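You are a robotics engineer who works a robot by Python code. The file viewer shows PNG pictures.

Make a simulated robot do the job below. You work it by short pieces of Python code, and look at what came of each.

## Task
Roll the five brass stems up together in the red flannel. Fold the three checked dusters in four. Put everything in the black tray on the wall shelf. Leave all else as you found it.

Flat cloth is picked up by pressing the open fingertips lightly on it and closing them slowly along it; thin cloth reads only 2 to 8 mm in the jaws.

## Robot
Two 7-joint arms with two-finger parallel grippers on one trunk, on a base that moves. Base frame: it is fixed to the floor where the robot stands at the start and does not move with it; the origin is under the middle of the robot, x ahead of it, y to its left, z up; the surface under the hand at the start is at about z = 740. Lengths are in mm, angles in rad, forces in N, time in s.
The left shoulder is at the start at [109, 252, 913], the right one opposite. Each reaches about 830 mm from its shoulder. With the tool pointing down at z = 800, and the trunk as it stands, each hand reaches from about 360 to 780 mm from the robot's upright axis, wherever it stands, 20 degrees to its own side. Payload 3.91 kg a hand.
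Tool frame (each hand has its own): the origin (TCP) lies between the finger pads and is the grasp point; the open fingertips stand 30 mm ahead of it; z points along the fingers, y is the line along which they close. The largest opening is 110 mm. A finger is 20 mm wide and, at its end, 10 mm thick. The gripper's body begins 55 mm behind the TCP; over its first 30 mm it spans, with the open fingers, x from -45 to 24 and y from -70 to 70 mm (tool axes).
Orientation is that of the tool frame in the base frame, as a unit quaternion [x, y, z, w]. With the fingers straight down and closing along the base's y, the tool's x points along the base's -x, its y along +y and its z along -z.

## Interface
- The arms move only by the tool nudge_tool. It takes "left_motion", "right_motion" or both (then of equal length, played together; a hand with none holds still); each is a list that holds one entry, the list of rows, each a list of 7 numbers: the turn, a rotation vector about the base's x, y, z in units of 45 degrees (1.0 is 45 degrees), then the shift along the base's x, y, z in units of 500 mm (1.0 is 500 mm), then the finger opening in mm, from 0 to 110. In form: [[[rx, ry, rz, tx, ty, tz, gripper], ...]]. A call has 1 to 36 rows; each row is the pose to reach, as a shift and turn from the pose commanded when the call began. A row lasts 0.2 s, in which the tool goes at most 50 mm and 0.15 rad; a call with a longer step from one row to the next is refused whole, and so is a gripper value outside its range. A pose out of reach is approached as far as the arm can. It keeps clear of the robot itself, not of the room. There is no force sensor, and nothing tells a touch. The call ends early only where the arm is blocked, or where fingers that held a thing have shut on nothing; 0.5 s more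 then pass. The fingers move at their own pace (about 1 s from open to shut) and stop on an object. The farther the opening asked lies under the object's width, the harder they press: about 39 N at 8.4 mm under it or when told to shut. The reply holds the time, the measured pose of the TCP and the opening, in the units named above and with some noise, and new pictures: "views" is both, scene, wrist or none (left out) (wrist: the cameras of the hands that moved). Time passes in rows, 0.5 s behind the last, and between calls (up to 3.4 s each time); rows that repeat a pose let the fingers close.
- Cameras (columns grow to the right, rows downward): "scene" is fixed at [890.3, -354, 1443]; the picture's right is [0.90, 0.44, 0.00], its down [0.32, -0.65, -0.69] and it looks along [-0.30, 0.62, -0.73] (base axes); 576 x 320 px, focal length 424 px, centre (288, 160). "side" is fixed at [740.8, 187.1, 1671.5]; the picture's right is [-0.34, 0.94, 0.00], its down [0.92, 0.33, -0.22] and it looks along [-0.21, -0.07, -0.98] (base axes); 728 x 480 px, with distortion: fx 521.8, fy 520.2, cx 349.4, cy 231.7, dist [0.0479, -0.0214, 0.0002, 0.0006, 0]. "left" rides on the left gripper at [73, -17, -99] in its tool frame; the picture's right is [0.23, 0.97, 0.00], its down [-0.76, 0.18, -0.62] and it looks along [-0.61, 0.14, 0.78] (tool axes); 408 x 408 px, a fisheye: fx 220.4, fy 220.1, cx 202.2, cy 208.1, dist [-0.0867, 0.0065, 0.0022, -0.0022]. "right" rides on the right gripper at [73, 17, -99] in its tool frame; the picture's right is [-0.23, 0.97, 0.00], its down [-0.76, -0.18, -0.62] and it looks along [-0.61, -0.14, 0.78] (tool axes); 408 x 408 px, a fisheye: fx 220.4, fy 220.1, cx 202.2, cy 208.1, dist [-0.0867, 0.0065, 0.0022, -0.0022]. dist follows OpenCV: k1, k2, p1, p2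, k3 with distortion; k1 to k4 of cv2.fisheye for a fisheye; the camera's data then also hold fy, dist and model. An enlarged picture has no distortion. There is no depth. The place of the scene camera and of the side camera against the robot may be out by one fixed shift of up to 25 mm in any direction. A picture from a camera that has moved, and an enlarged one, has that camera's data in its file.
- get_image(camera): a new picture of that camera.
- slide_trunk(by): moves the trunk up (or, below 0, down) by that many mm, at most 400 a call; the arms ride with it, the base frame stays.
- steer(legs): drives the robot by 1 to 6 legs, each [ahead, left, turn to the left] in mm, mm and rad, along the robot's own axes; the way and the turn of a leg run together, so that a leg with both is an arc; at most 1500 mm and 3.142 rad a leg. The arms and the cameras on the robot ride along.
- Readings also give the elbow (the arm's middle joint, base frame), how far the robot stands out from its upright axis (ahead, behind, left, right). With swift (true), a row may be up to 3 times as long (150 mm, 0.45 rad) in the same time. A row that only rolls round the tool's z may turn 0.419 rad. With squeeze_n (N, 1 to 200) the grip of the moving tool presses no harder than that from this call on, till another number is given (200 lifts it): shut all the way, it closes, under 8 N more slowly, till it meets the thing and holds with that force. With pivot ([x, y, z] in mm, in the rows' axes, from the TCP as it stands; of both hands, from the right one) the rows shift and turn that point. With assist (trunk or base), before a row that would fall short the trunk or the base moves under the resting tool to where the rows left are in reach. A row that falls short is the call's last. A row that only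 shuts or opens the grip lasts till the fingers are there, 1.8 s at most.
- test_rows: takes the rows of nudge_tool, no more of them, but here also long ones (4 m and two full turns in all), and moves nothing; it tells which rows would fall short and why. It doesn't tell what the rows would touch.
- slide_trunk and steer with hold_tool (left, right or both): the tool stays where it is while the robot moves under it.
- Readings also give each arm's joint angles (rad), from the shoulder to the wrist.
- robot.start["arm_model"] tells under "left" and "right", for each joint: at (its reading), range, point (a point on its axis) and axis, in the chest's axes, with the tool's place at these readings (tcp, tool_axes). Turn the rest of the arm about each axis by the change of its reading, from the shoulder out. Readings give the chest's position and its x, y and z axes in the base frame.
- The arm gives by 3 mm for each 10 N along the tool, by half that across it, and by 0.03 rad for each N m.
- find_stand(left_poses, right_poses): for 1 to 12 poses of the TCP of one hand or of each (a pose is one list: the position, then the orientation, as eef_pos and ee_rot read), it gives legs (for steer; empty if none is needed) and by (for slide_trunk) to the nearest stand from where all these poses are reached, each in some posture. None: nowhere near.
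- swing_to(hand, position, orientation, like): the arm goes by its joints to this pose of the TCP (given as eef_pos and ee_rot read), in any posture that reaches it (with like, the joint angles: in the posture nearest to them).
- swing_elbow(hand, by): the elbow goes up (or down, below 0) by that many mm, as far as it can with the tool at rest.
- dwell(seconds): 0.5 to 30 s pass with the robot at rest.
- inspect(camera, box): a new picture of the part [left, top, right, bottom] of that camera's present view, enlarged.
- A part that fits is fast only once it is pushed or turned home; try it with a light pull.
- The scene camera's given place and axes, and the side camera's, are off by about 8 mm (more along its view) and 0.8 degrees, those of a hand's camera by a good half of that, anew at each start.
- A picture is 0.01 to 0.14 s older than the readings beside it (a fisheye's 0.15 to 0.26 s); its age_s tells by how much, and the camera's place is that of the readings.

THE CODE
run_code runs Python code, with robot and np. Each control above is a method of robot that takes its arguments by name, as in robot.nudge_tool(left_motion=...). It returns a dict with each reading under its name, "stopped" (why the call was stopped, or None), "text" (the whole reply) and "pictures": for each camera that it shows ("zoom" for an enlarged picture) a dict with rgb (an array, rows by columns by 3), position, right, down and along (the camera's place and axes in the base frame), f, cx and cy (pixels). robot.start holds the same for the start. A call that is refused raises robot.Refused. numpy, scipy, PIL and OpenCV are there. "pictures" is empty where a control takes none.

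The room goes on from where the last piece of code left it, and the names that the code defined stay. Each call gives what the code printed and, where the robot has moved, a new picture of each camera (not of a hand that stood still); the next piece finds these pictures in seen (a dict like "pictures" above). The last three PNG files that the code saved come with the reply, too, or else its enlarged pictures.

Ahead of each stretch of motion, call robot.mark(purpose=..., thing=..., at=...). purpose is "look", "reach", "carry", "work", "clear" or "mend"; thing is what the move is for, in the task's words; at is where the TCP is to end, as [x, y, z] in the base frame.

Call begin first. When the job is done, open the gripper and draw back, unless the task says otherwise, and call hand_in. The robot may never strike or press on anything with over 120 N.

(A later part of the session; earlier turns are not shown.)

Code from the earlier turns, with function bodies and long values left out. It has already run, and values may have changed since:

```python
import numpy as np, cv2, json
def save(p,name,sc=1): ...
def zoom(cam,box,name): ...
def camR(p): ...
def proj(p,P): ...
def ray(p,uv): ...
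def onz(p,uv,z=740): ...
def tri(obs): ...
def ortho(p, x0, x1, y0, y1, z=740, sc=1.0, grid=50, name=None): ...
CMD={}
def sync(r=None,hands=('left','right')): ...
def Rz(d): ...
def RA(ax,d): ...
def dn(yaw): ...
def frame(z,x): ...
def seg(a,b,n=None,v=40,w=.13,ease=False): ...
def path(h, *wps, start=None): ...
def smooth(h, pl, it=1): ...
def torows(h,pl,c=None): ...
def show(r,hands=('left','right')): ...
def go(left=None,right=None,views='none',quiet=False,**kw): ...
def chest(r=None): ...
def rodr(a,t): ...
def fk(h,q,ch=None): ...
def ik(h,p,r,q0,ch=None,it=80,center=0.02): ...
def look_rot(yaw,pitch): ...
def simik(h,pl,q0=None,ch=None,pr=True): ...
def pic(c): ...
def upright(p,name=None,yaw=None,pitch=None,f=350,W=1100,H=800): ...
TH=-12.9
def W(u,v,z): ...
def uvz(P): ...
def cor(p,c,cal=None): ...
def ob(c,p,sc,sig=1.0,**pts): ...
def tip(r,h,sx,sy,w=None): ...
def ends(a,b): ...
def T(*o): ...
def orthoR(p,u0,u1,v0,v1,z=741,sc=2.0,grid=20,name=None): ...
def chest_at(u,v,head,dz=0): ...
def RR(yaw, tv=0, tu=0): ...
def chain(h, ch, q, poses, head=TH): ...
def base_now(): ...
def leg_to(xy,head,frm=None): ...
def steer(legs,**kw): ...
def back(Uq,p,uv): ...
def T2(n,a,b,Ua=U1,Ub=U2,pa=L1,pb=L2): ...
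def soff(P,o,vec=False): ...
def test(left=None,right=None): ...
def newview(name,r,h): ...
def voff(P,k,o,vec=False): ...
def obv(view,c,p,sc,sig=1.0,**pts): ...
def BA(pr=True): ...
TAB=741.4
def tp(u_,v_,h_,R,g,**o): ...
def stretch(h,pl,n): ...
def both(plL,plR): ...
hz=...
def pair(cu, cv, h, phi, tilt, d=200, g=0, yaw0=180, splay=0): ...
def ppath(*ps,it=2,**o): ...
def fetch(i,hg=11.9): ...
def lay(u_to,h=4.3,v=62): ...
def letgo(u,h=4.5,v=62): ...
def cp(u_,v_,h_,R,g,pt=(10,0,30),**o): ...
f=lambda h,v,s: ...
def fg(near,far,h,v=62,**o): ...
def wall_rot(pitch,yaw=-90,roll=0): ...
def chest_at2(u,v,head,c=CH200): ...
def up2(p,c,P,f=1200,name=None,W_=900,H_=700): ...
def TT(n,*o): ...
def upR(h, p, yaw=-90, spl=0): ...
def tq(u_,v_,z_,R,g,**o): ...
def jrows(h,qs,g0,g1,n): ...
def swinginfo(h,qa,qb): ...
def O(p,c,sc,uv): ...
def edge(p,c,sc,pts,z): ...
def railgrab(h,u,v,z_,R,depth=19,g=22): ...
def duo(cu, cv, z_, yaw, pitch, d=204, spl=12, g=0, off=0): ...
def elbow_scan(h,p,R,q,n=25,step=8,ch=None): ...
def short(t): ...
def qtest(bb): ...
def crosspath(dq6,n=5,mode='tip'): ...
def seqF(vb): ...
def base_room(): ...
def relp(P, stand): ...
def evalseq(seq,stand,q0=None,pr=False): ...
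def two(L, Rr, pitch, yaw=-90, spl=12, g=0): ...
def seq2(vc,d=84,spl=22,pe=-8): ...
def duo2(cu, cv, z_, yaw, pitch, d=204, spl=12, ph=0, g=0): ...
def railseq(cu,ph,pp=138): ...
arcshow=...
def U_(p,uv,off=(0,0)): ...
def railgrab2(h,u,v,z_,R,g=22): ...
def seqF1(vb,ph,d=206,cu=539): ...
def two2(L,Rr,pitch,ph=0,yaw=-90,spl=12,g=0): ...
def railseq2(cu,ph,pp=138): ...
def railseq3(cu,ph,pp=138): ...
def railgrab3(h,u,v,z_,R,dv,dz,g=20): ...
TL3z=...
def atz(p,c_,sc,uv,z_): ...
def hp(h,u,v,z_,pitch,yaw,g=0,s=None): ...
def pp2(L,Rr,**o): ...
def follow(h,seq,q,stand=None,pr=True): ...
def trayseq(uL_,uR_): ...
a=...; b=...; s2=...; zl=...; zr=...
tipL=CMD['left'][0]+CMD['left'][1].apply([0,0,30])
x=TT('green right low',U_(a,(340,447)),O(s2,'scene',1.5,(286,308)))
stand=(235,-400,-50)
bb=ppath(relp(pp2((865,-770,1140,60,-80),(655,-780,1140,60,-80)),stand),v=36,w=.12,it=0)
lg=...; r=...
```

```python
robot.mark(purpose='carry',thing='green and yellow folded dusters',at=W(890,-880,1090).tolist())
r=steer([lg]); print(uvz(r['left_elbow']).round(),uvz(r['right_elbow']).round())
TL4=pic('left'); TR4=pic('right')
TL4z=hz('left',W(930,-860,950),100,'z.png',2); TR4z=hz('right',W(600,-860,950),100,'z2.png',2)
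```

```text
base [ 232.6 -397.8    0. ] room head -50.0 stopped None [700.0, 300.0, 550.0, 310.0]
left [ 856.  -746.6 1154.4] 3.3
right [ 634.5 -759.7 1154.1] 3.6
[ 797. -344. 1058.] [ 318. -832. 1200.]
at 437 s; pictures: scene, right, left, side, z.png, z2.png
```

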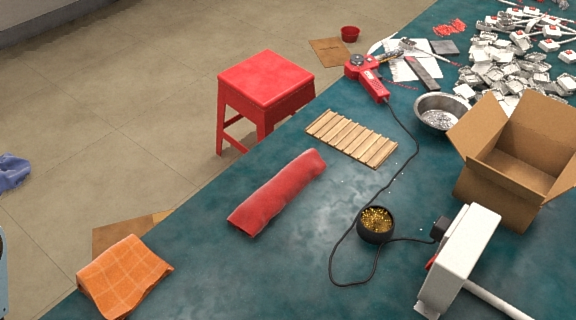

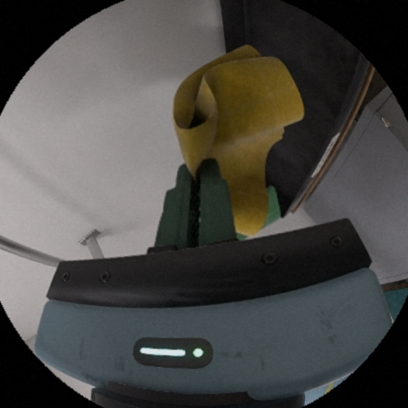

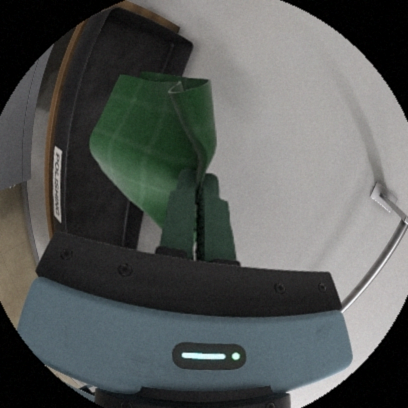

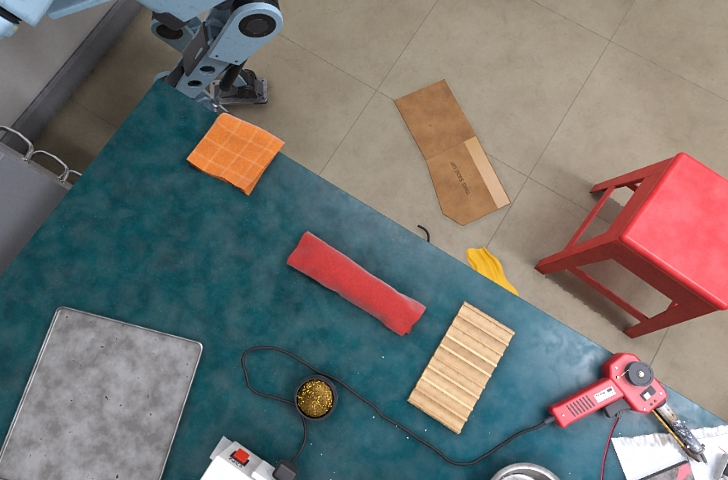

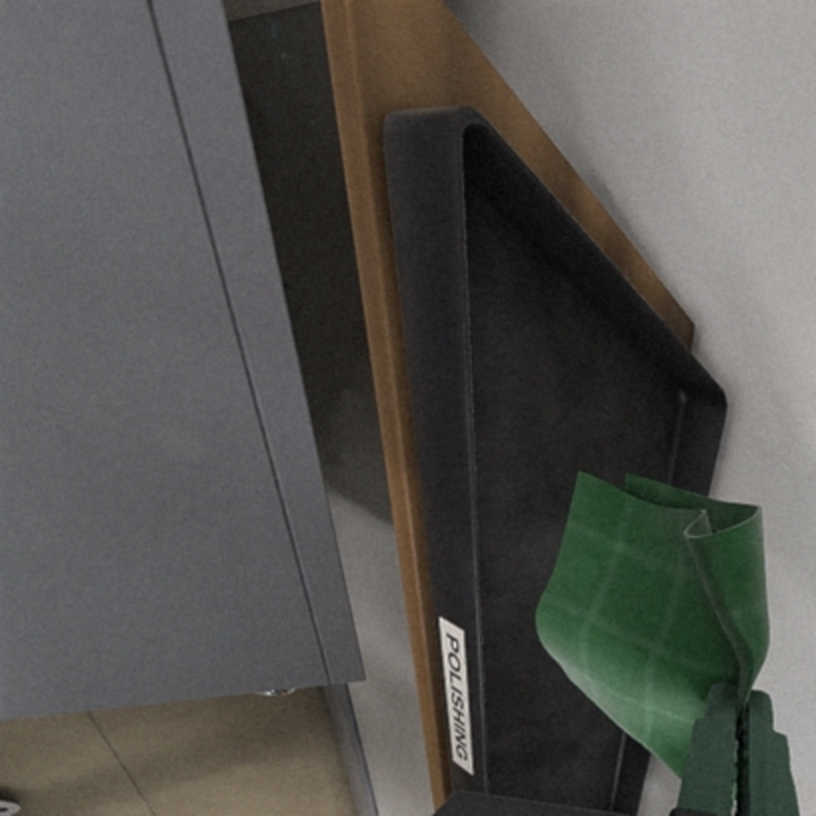

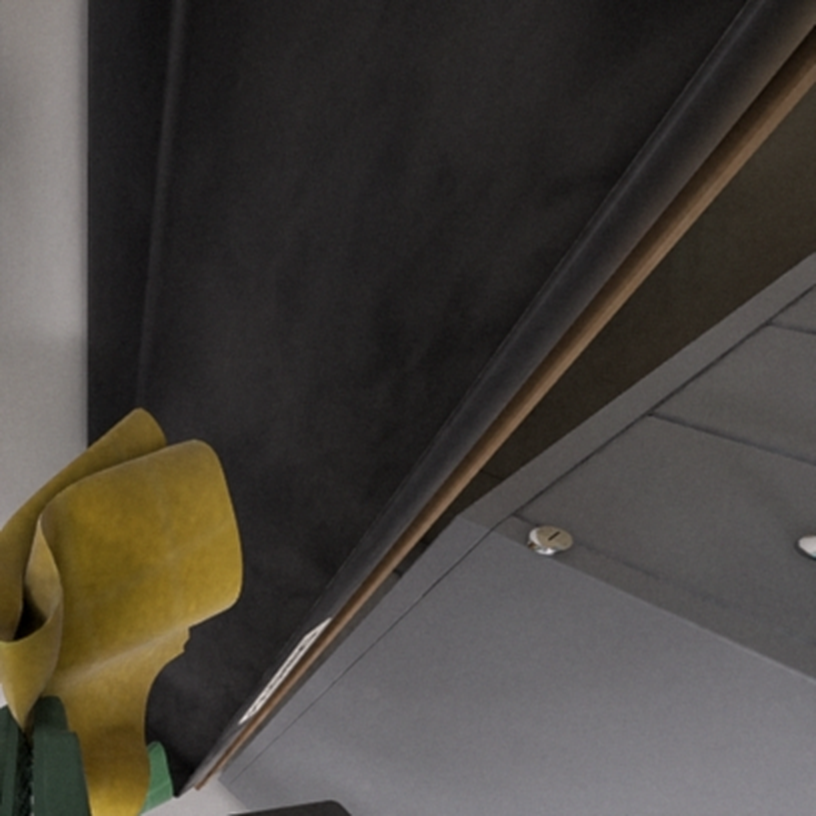

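```python
TT('label near',O(TL4z,'left',2,(463,769)),O(TR4z,'right',2,(326,620))); TT('label far',O(TL4z,'left',2,(452,621)),O(TR4z,'right',2,(243,721)))
TT('far front top',O(TL4z,'left',2,(468,112)),O(TR4z,'right',2,(176,797))); TT('far front foot',O(TL4z,'left',2,(385,118)),O(TR4z,'right',2,(192,787)))
TT('far back top',O(TL4z,'left',2,(725,397)),O(TL3z,'left',2,(628,463))); TT('far back floor',O(TL4z,'left',2,(683,397)),O(TL3z,'left',2,(580,455))); TT('far front top',O(TL4z,'left',2,(468,112)),O(TL3z,'left',2,(412,217)))
bb=ppath(pp2((885,-845,1135,60,-87),(710,-850,1135,60,-87)),pp2((890,-885,1115,60,-90),(735,-885,1115,60,-90)),v=30,it=1)
if qtest(bb):
    r=go(**bb); print(uvz(r['left_elbow']).round(),uvz(r['right_elbow']).round())
    TL5z=hz('left',W(930,-860,950),100,'z.png',2); TR5z=hz('right',W(700,-870,950),100,'z2.png',2)
```

```text
label near [ 712.  -763.6  948. ] [3.5, 3.5]
label far [ 826.1 -762.7  952.6] [3.2, 3.2]
far front top [1009.  -766.   974.6] [6.2, 6.2]
far front foot [1001.1 -759.2  949.1] [1.7, 1.7]
far back top [1007.8 -953.   977.5] [1.4, 1.4]
far back floor [1005.4 -963.   929.5] [0.5, 0.5]
far front top [1012.2 -774.   973.1] [0.1, 0.1]
6 every row is in reach
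left [  675.7 -1035.4  1130.5] err [-0.1  0.6  0.5] 0.004 grip 3.3 q [1.927, 0.433, -0.707, 0.981, 1.307, -1.124, -1.941]
right [ 513.1 -999.8 1129.1] err [-0.2  1.   0.2] 0.007 grip 3.6 q [2.292, -0.204, -1.518, 1.033, 0.654, -1.567, 0.084]
t 438.4 stopped None chest [161.4, -486.7, 1117.3]
[ 763. -451. 1083.] [ 358. -791. 1176.]
at 440 s; pictures: scene, right, left, side, z.png, z2.png
```

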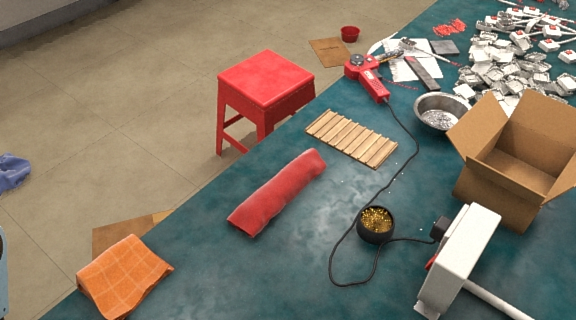

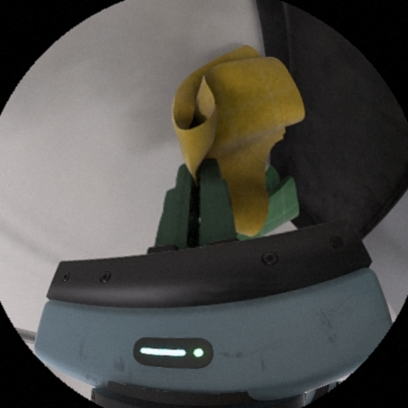

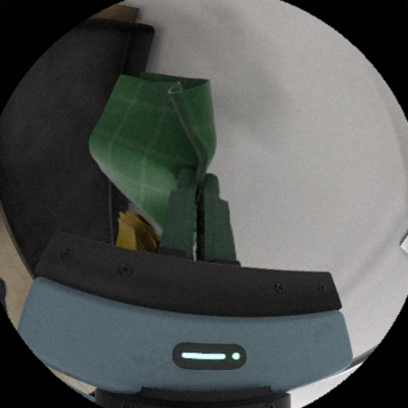

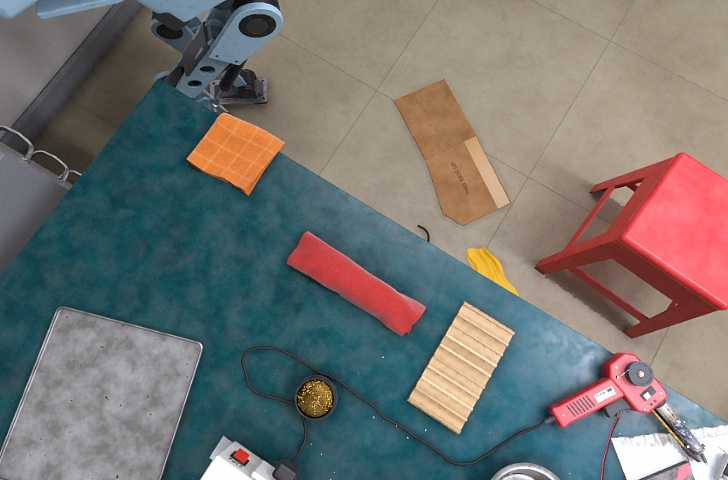

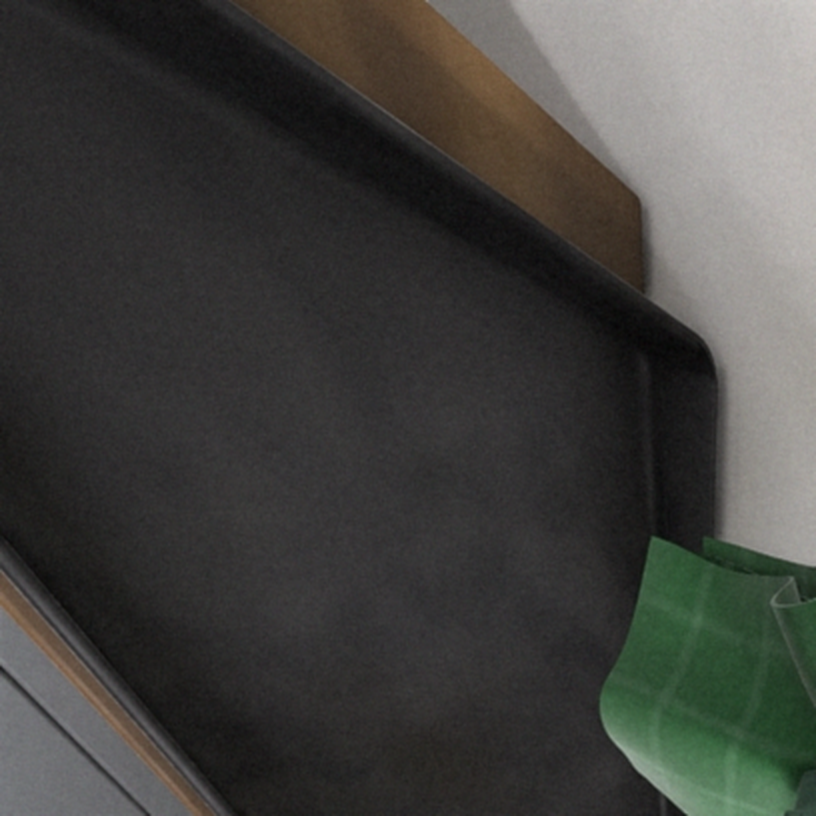

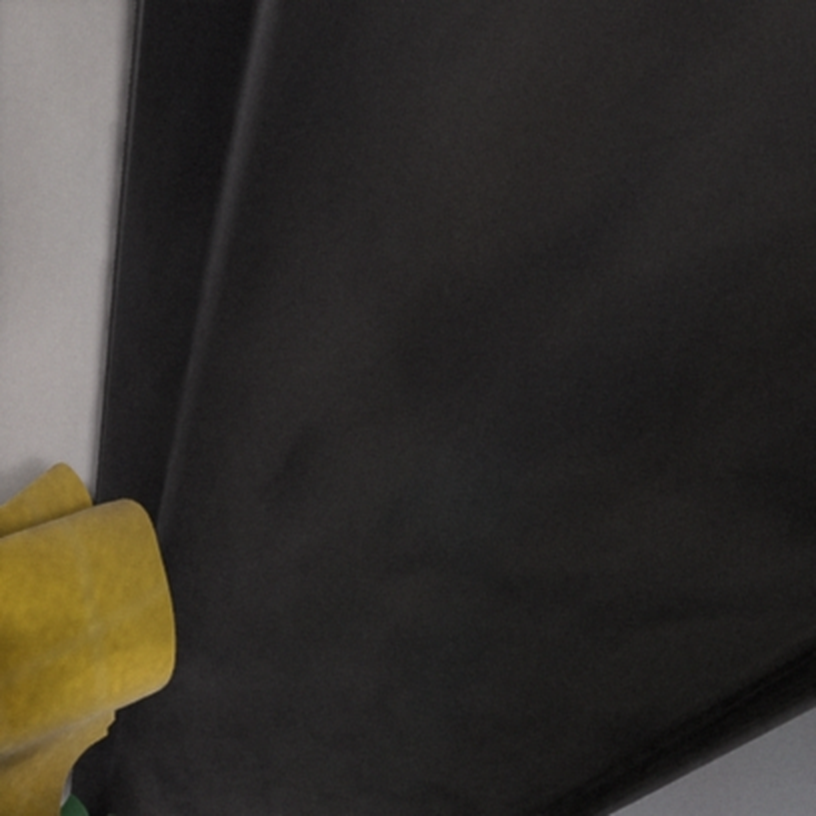

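```python
TT('far back top',O(TL4z,'left',2,(725,397)),O(TL5z,'left',2,(714,350)))
TT('far back floor',O(TL4z,'left',2,(683,395)),O(TL5z,'left',2,(645,352)))
TT('shelf back far',O(TL4z,'left',2,(693,326)),O(TL5z,'left',2,(640,201)))
def line_vz(*obs):
    # a line along U seen in several pictures: intersect the rays in the v-z plane
    A=[];B=[]
    for p,c_,sc,pts in obs:
        q=cor(p,c_); o=uvz(q['position'])[1:]
        for uv in pts:
            d=(uvz(onz(q,(np.array(uv,float)+.5)/sc-.5,900))[1:]-o); d/=np.linalg.norm(d); n=np.array([-d[1],d[0]]); A.append(n); B.append(n@o)
    x=np.linalg.lstsq(np.array(A),np.array(B),rcond=None)[0]; return x.round(1),(np.array(A)@x-B).round(1)
print('back rim',line_vz((TL4z,'left',2,[(722,430),(712,490)]),(TL5z,'left',2,[(718,420),(716,530)]),(TL3z,'left',2,[(626,500),(616,660)])))
print('back rim R',line_vz((TR4z,'right',2,[(87,50),(87,430)]),(TR5z,'right',2,[(132,40),(97,480)])))
print('back floor R',line_vz((TR4z,'right',2,[(177,30),(142,390)]),(TR5z,'right',2,[(260,20),(170,480)])))
print('back floor',line_vz((TL4z,'left',2,[(680,420),(674,470)]),(TL5z,'left',2,[(647,420),(651,520)]),(TL3z,'left',2,[(578,500),(573,650)])))
print('front rim',line_vz((TL4z,'left',2,[(465,200),(476,600)]),(TL5z,'left',2,[(3,541),(230,812)]),(TL3z,'left',2,[(412,260),(426,590)])))
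print('front rim R',line_vz((TR4z,'right',2,[(745,5),(400,490)]),(TR5z,'right',2,[(812,645),(550,810)])))
zl=hz('left',W(760,-900,1020),50); zr=hz('right',W(900,-900,1020),50); TL6=pic('left'); TR6=pic('right')
a=up2(zl,'left',W(760,-900,1020),f=900,W_=500,H_=500); b=up2(zr,'right',W(900,-900,1020),f=900,W_=500,H_=500)
a2=up2(TL6,'left',W(900,-900,1040),f=500,W_=500,H_=500); b2=up2(TR6,'right',W(720,-900,1040),f=500,W_=500,H_=500)
save(np.vstack([np.hstack([a['rgb'],b['rgb']]),np.hstack([a2['rgb'],b2['rgb']])]),'h.png')
```

```text
far back top [1017.7 -980.3  958. ] [0.2, 0.2]
far back floor [1011.2 -974.4  919.1] [0.8, 0.8]
shelf back far [1057.2 -981.6  911.5] [0.6, 0.6]
back rim (array([-973.8,  968.4]), array([-1.4,  1.5, -0.4,  0.4, -0.8,  0.7]))
back rim R (array([-963.6,  966.6]), array([ 0.7, -0.8,  0.7, -0.6]))
back floor R (array([-962.2,  919.3]), array([ 1.1, -1.2,  0.8, -0.7]))
back floor (array([-965.5,  928.7]), array([-0.4,  2. , -0.1, -0.5, -0.8, -0.2]))
front rim (array([-771.8,  971. ]), array([ 1. , -2. ,  0.7, -0.2,  2.1, -1.5]))
front rim R (array([-770.5,  953.1]), array([ 1.1, -1.2,  1.1, -1.1]))
at 441 s; pictures: h.png
```

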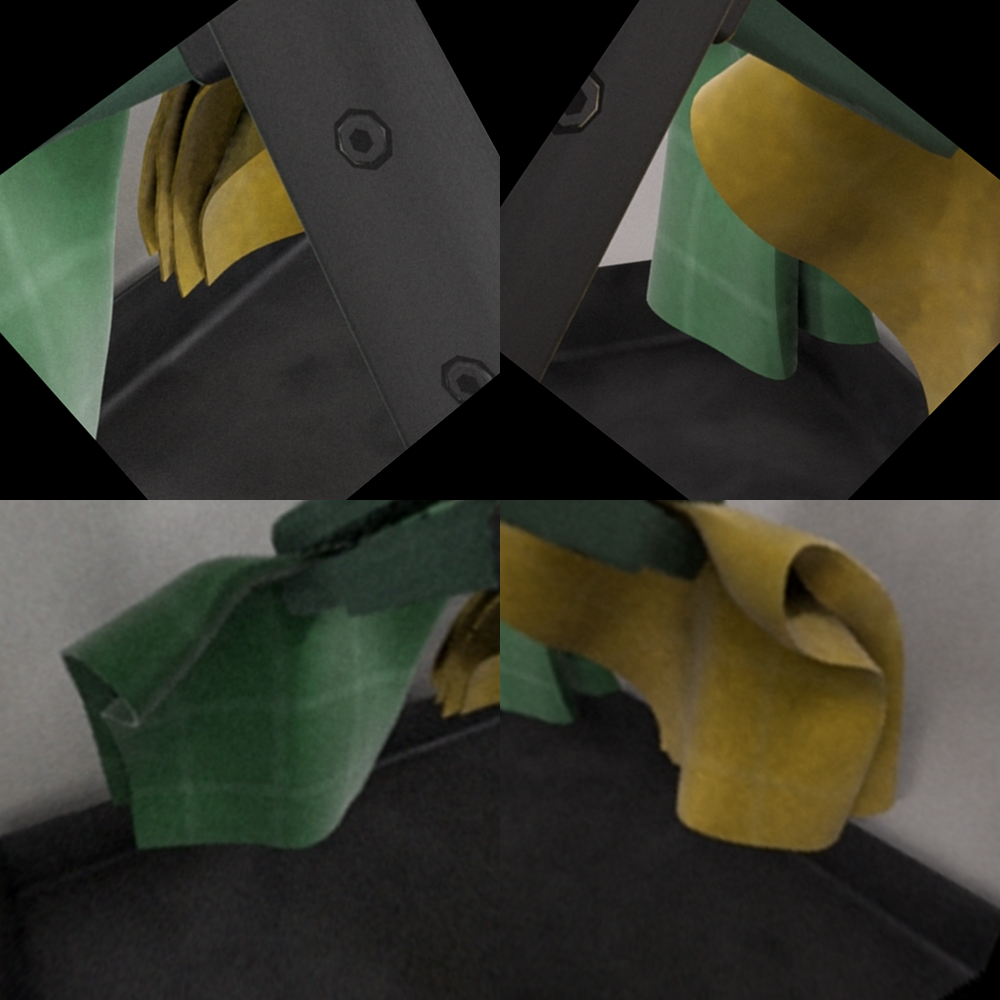

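```python
TT('yellow far corner',U_(a,(207,282)),U_(b2,(678,765),(500,500))); TT('yellow far corner 2',U_(a,(183,297)),U_(b2,(665,750),(500,500)))
TT('green belly',U_(b,(785,378),(500,0)),U_(a2,(325,843),(0,500)))
def tw(v,z_,p,g=0): return pp2((890,v,z_,p,-90),(735,v,z_,p,-90),g=g)
bb=ppath((tw(-920,1050,60),dict(n=3)),(tw(-922,1024,58),dict(n=2)),(tw(-896,1006,50),dict(n=3)),(tw(-873,977,37),dict(n=3)),(tw(-856,950,24),dict(n=3)),it=1)
if qtest(bb):
    r=go(**bb); print(uvz(r['left_elbow']).round(),uvz(r['right_elbow']).round())
    zl=hz('left',W(900,-900,930),100); zr=hz('right',W(725,-900,930),100)
    save(np.hstack([zl['rgb'],zr['rgb']]),'h.png',1.5)
    a=orthoR(cor(zl,'left'),780,1030,-990,-760,z=925,sc=2.6); b=orthoR(cor(zr,'right'),610,860,-990,-760,z=925,sc=2.6)
    save(np.hstack([a,b]),'o.png')
```

```text
yellow far corner [ 769.5 -906.9 1007.1] [4.1, 4.1]
yellow far corner 2 [ 781.3 -908.4 1008.1] [3.4, 3.4]
green belly [ 866.2 -894.1  982.1] [7.3, 7.3]
14 every row is in reach
left [  679.4 -1021.4   977.5] err [ 0.2 -0.2  0.1] 0.005 grip 3.3 q [2.014, 0.211, -0.92, 0.475, 1.166, -1.422, -2.087]
right [ 517.4 -984.7  974.8] err [ 0.5  0.2 -0.6] 0.003 grip 3.6 q [2.005, -0.145, -1.325, 0.993, 0.888, -1.44, 0.141]
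t 444.7 stopped None chest [161.7, -487.0, 1116.8]
[ 718. -516. 1103.] [ 351. -814. 1089.]
at 445 s; pictures: scene, right, left, side, h.png, o.png
```

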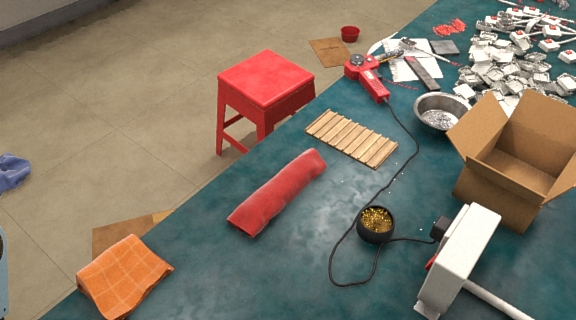

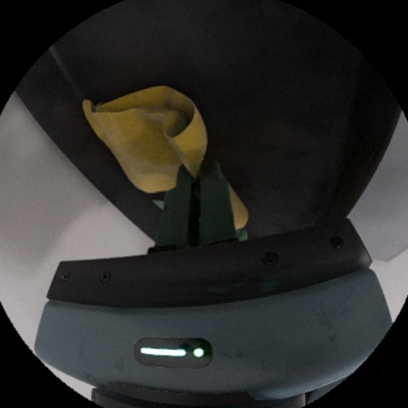

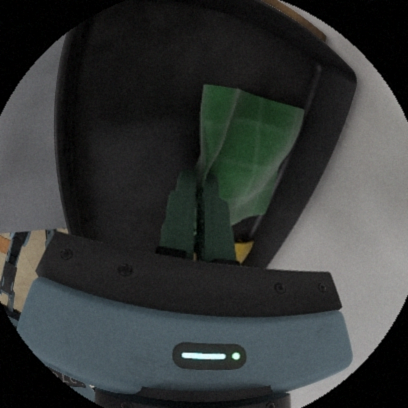

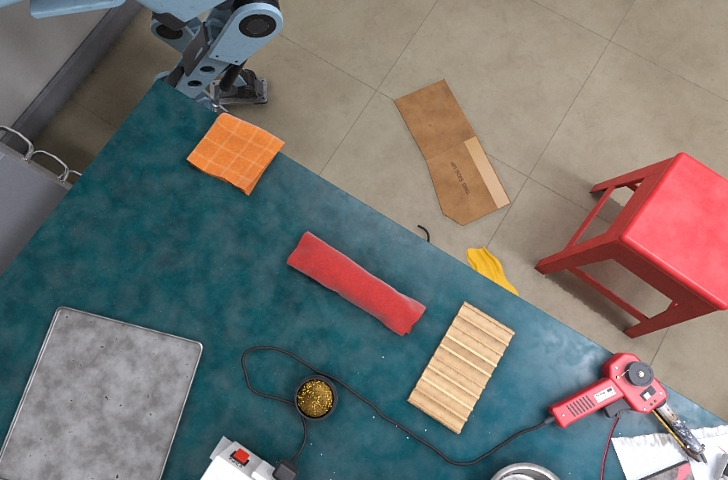

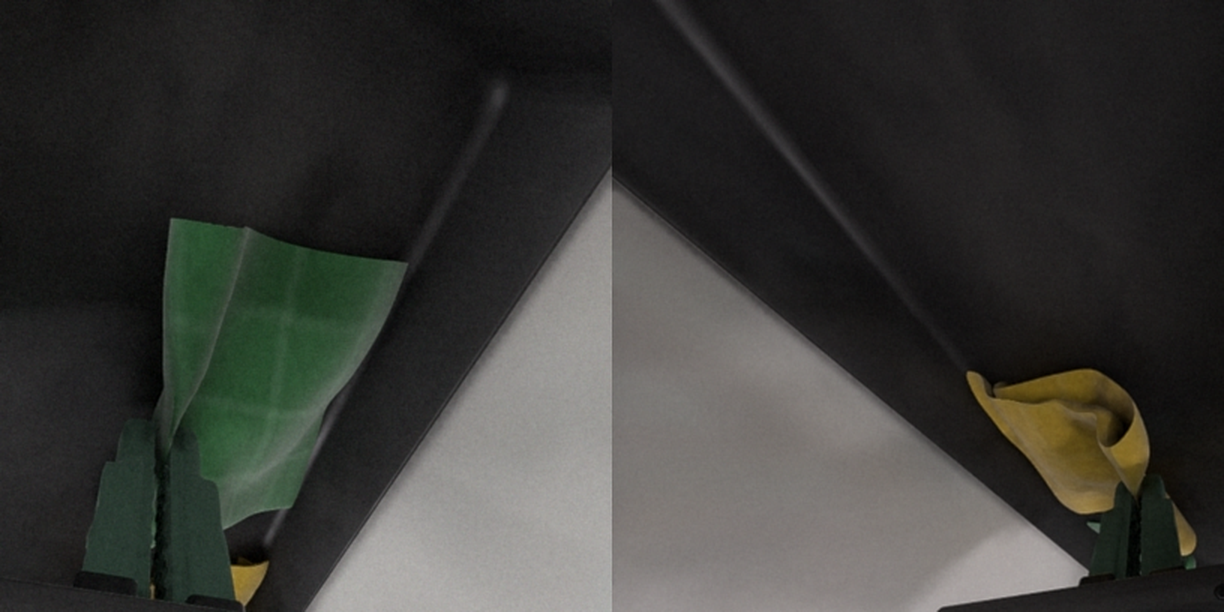

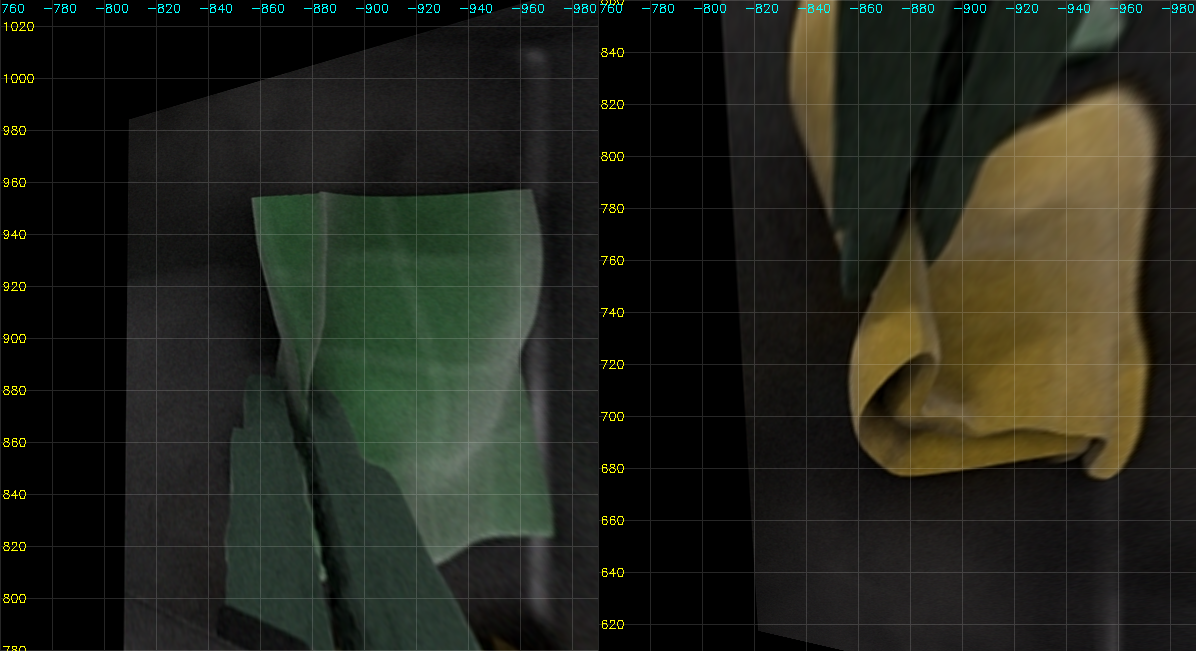

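```python
def gam(p,g=0.6): 
    q=dict(p); q['rgb']=(255*(p['rgb']/255.)**g).astype(np.uint8); return q
zl=zoom('left',[190,70,320,240],'z.png'); zr=zoom('right',[70,70,230,220],'z2.png')
save(gam(zl),'z.png',2); save(gam(zr),'z2.png',2)
```

```text
at 445 s; pictures: z.png, z2.png
```

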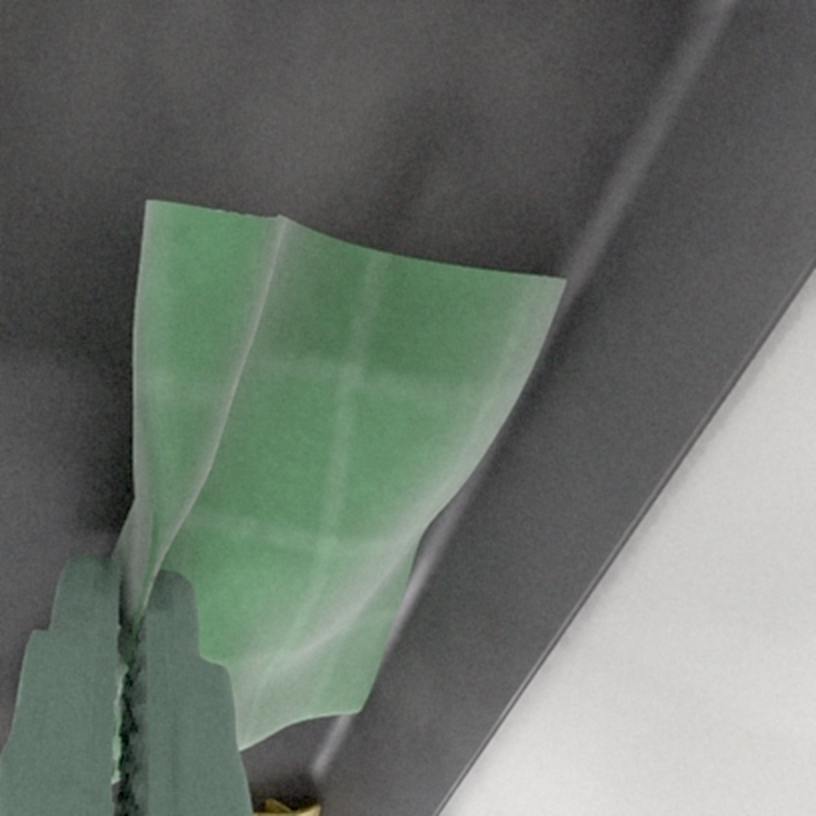

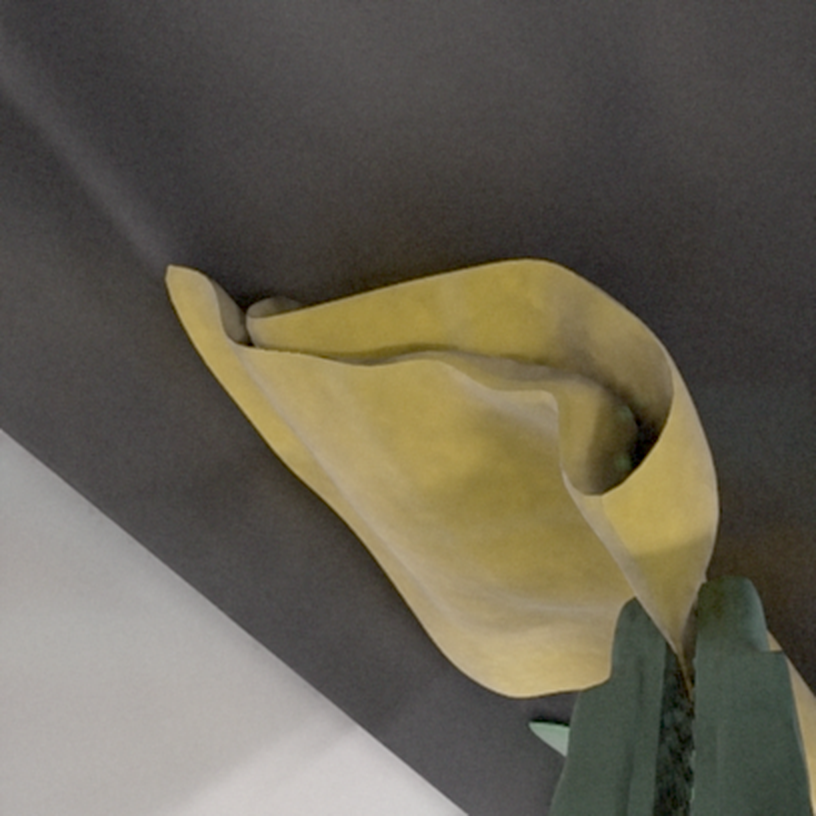

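```python
bb=ppath((tw(-846,985,36),dict(n=3)),(tw(-836,1000,40),dict(n=2)),it=1)
robot.mark(purpose='mend',thing='green and yellow folded dusters',at=bb['left'][-1][0].tolist())
if qtest(bb):
    r=go(**bb)
    zl=hz('left',W(900,-890,950),85); zr=hz('right',W(725,-890,950),85)
    save(np.hstack([gam(zl)['rgb'],gam(zr)['rgb']]),'h.png',1.7)
    a=orthoR(cor(gam(zl),'left'),780,1030,-990,-760,z=924,sc=2.6); b=orthoR(cor(gam(zr),'right'),610,860,-990,-760,z=924,sc=2.6)
    save(np.hstack([a,b]),'o.png')
```

```text
5 every row is in reach
left [ 685.7 -994.3 1023.7] err [0.5 0.5 0.7] 0.004 grip 3.3 q [1.855, 0.499, -0.829, 1.042, 1.265, -1.321, -1.892]
right [ 522.6 -958.8 1021.3] err [-0.2  0.3 -0. ] 0.003 grip 3.6 q [2.108, -0.195, -1.445, 1.094, 0.768, -1.552, 0.23]
t 446.3 stopped None chest [161.4, -487.1, 1117.4]
at 446 s; pictures: scene, right, left, side, h.png, o.png
```

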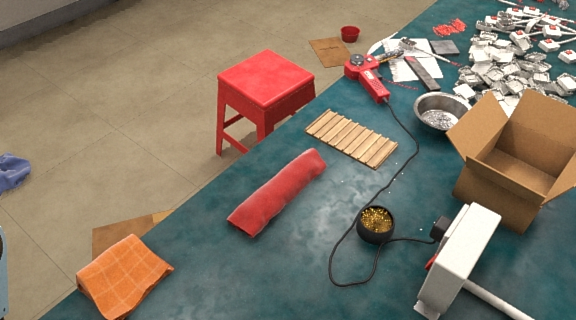

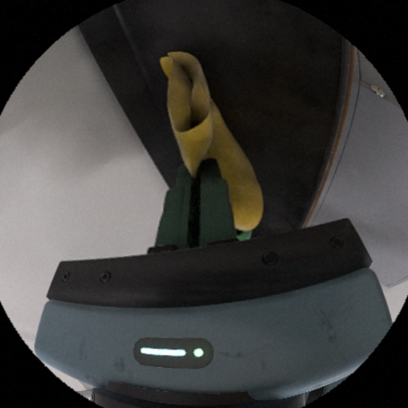

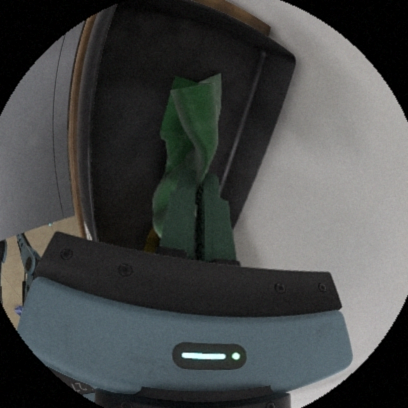

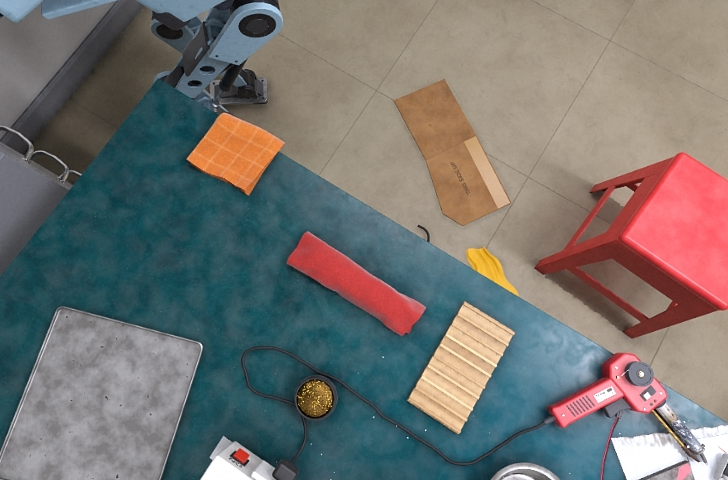

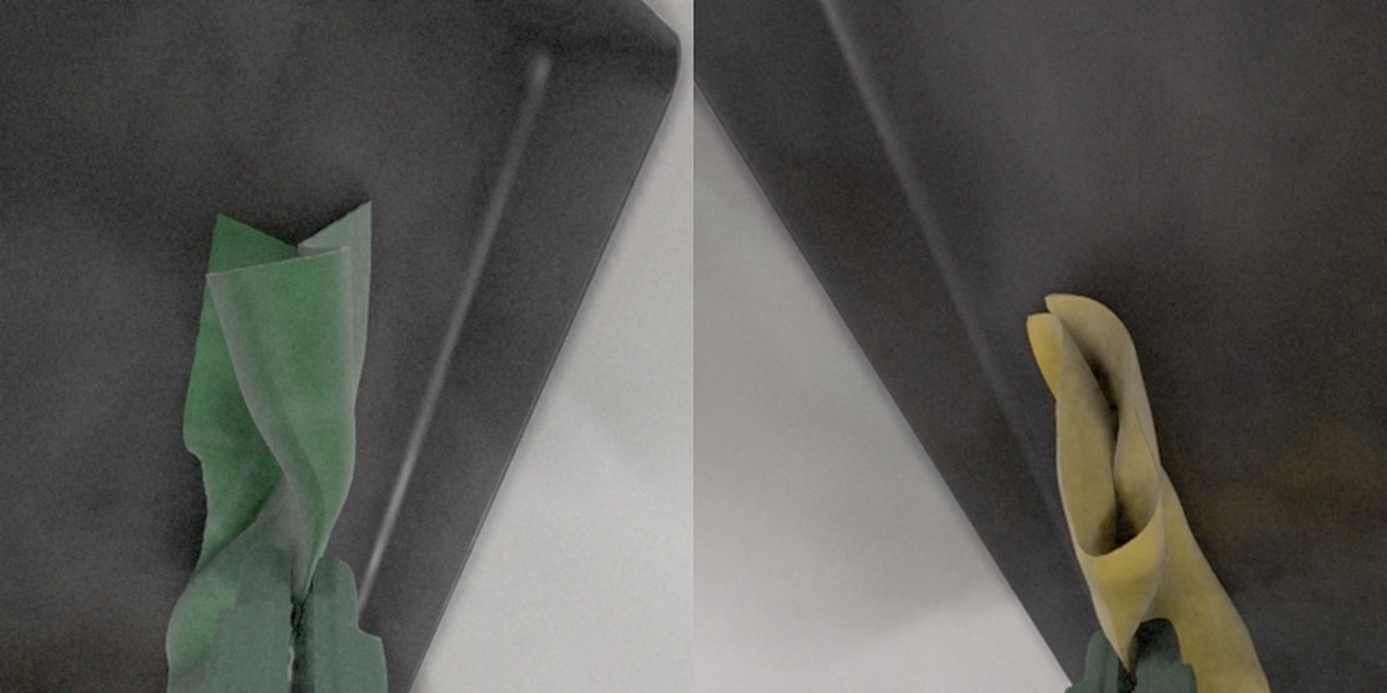

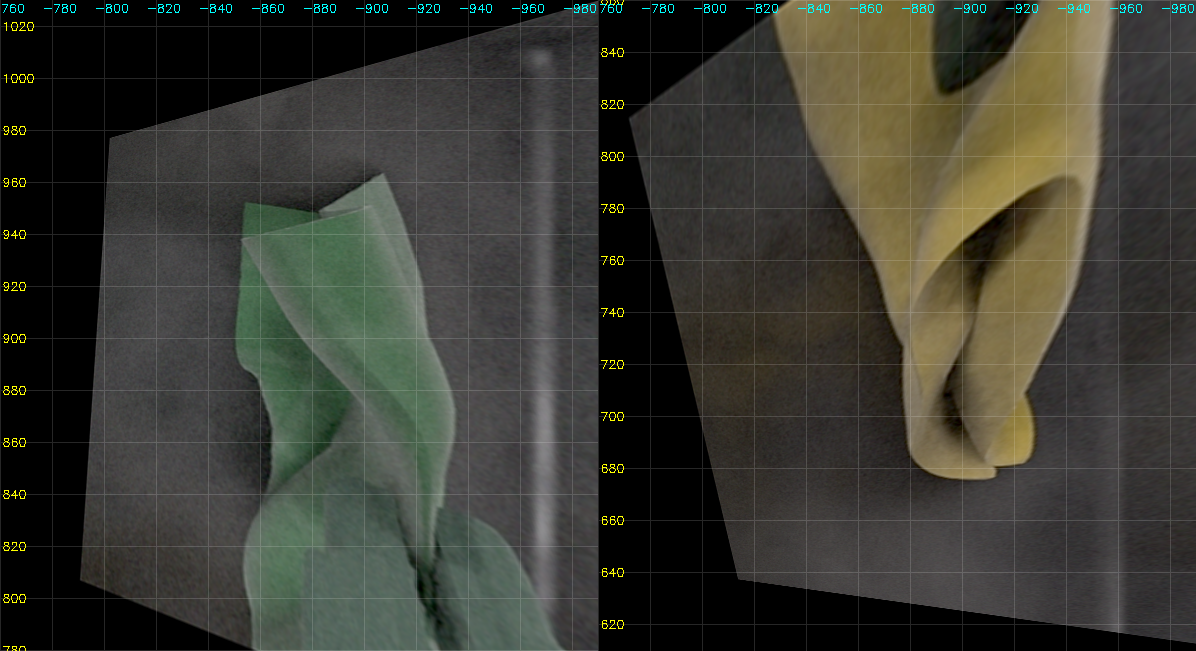

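```python
pl=path('left',(*hp('left',890,-905,1062,66,-90),dict(n=5)))
if qtest(dict(left=pl)):
    r=go(left=pl)
    zl=hz('left',W(840,-900,970),85); zr=hz('right',W(800,-890,960),70)
    a=up2(gam(zl),'left',W(840,-900,970),f=800,W_=700,H_=600); b=up2(gam(zr),'right',W(800,-890,960),f=800,W_=700,H_=600)
    save(np.hstack([a['rgb'],b['rgb']]),'h.png')
    z3=zoom('left',[85,180,195,270],'z.png'); save(gam(z3),'z.png',2)
```

```text
5 every row is in reach
left [  672.1 -1054.2  1074.9] err [ 0.5 -0.1  0.7] 0.006 grip 3.3 q [1.78, 0.419, -0.667, 1.007, 1.314, -0.939, -2.019]
t 447.9 stopped None chest [161.5, -486.9, 1117.4]
at 449 s; pictures: scene, left, side, h.png, z.png
```

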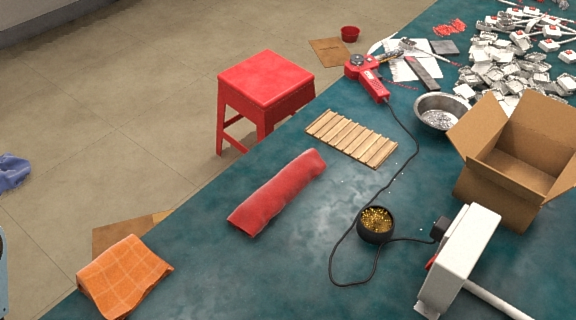

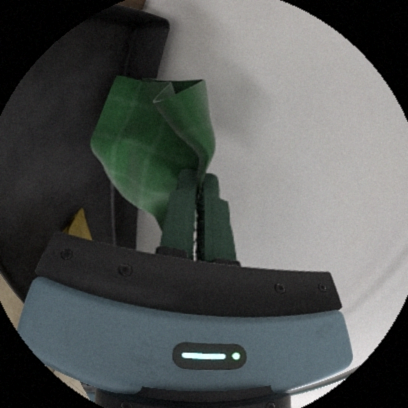

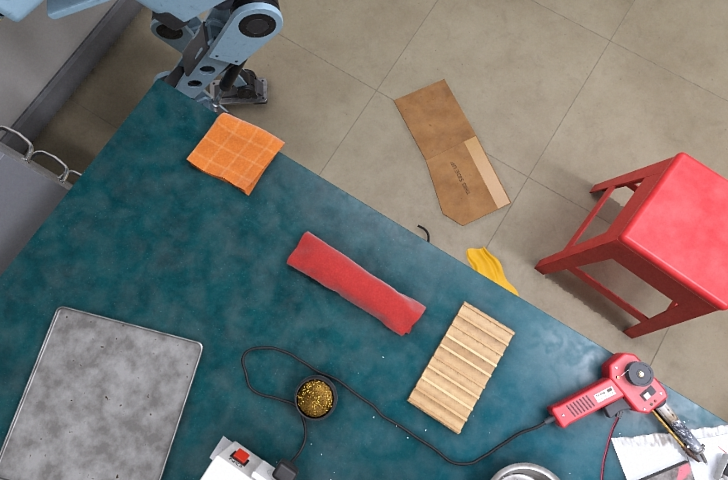

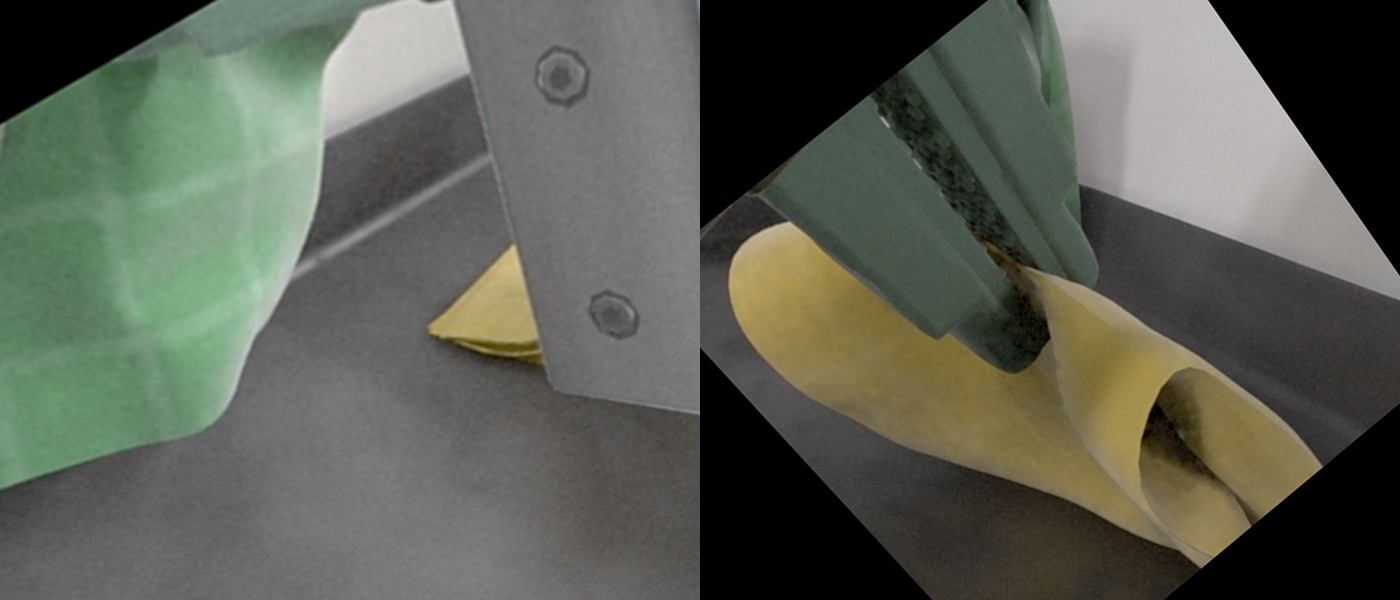

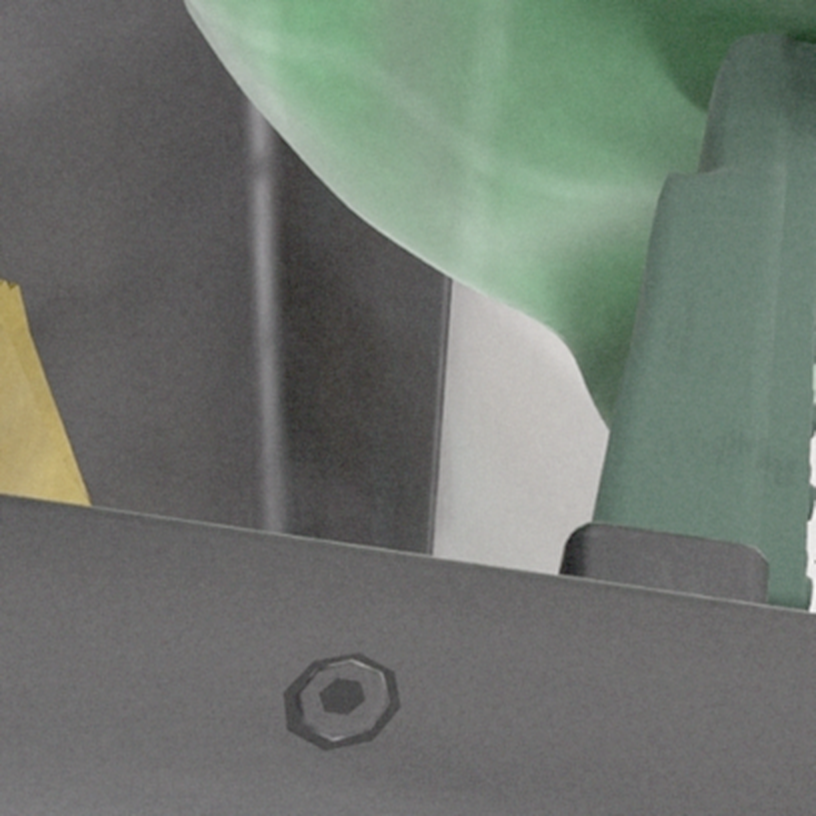

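```python
print('yellow far corner',uvz(onz(a,np.array([428,330.]),924)).round())
def wl(h,u,v,z_,p,n,g=0): return (*hp(h,u,v,z_,p,-90,g),dict(n=n))
plL=smooth('left',path('left',wl('left',892,-927,1042,70,2),wl('left',892,-926,1030,68,1),wl('left',892,-895,1024,58,3),wl('left',892,-864,1006,46,3),wl('left',892,-850,990,40,2)))
plR=smooth('right',path('right',wl('right',735,-830,968,30,4),wl('right',735,-829,941,19,4)))
bb=dict(left=plL,right=plR)
if qtest(bb):
    r=go(**bb)
    zl=hz('left',W(900,-890,945),90); zr=hz('right',W(725,-880,930),90)
    save(np.hstack([gam(zl)['rgb'],gam(zr)['rgb']]),'h.png',1.7)
    a=orthoR(cor(gam(zl),'left'),780,1030,-990,-760,z=924,sc=2.6); b=orthoR(cor(gam(zr),'right'),610,860,-990,-760,z=924,sc=2.6)
    save(np.hstack([a,b]),'o.png')
```

```text
yellow far corner [ 790. -909.  924.]
11 every row is in reach
left [  685.  -1008.7  1013.8] err [1.  0.2 0.8] 0.001 grip 3.3 q [1.855, 0.447, -0.813, 0.958, 1.237, -1.302, -1.934]
right [ 522.3 -960.4  967.5] err [-0.1  0.4  0.2] 0.001 grip 3.6 q [1.977, -0.155, -1.293, 1.016, 0.927, -1.456, 0.175]
t 451.6 stopped None chest [161.4, -486.8, 1117.4]
at 452 s; pictures: scene, right, left, side, h.png, o.png
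```

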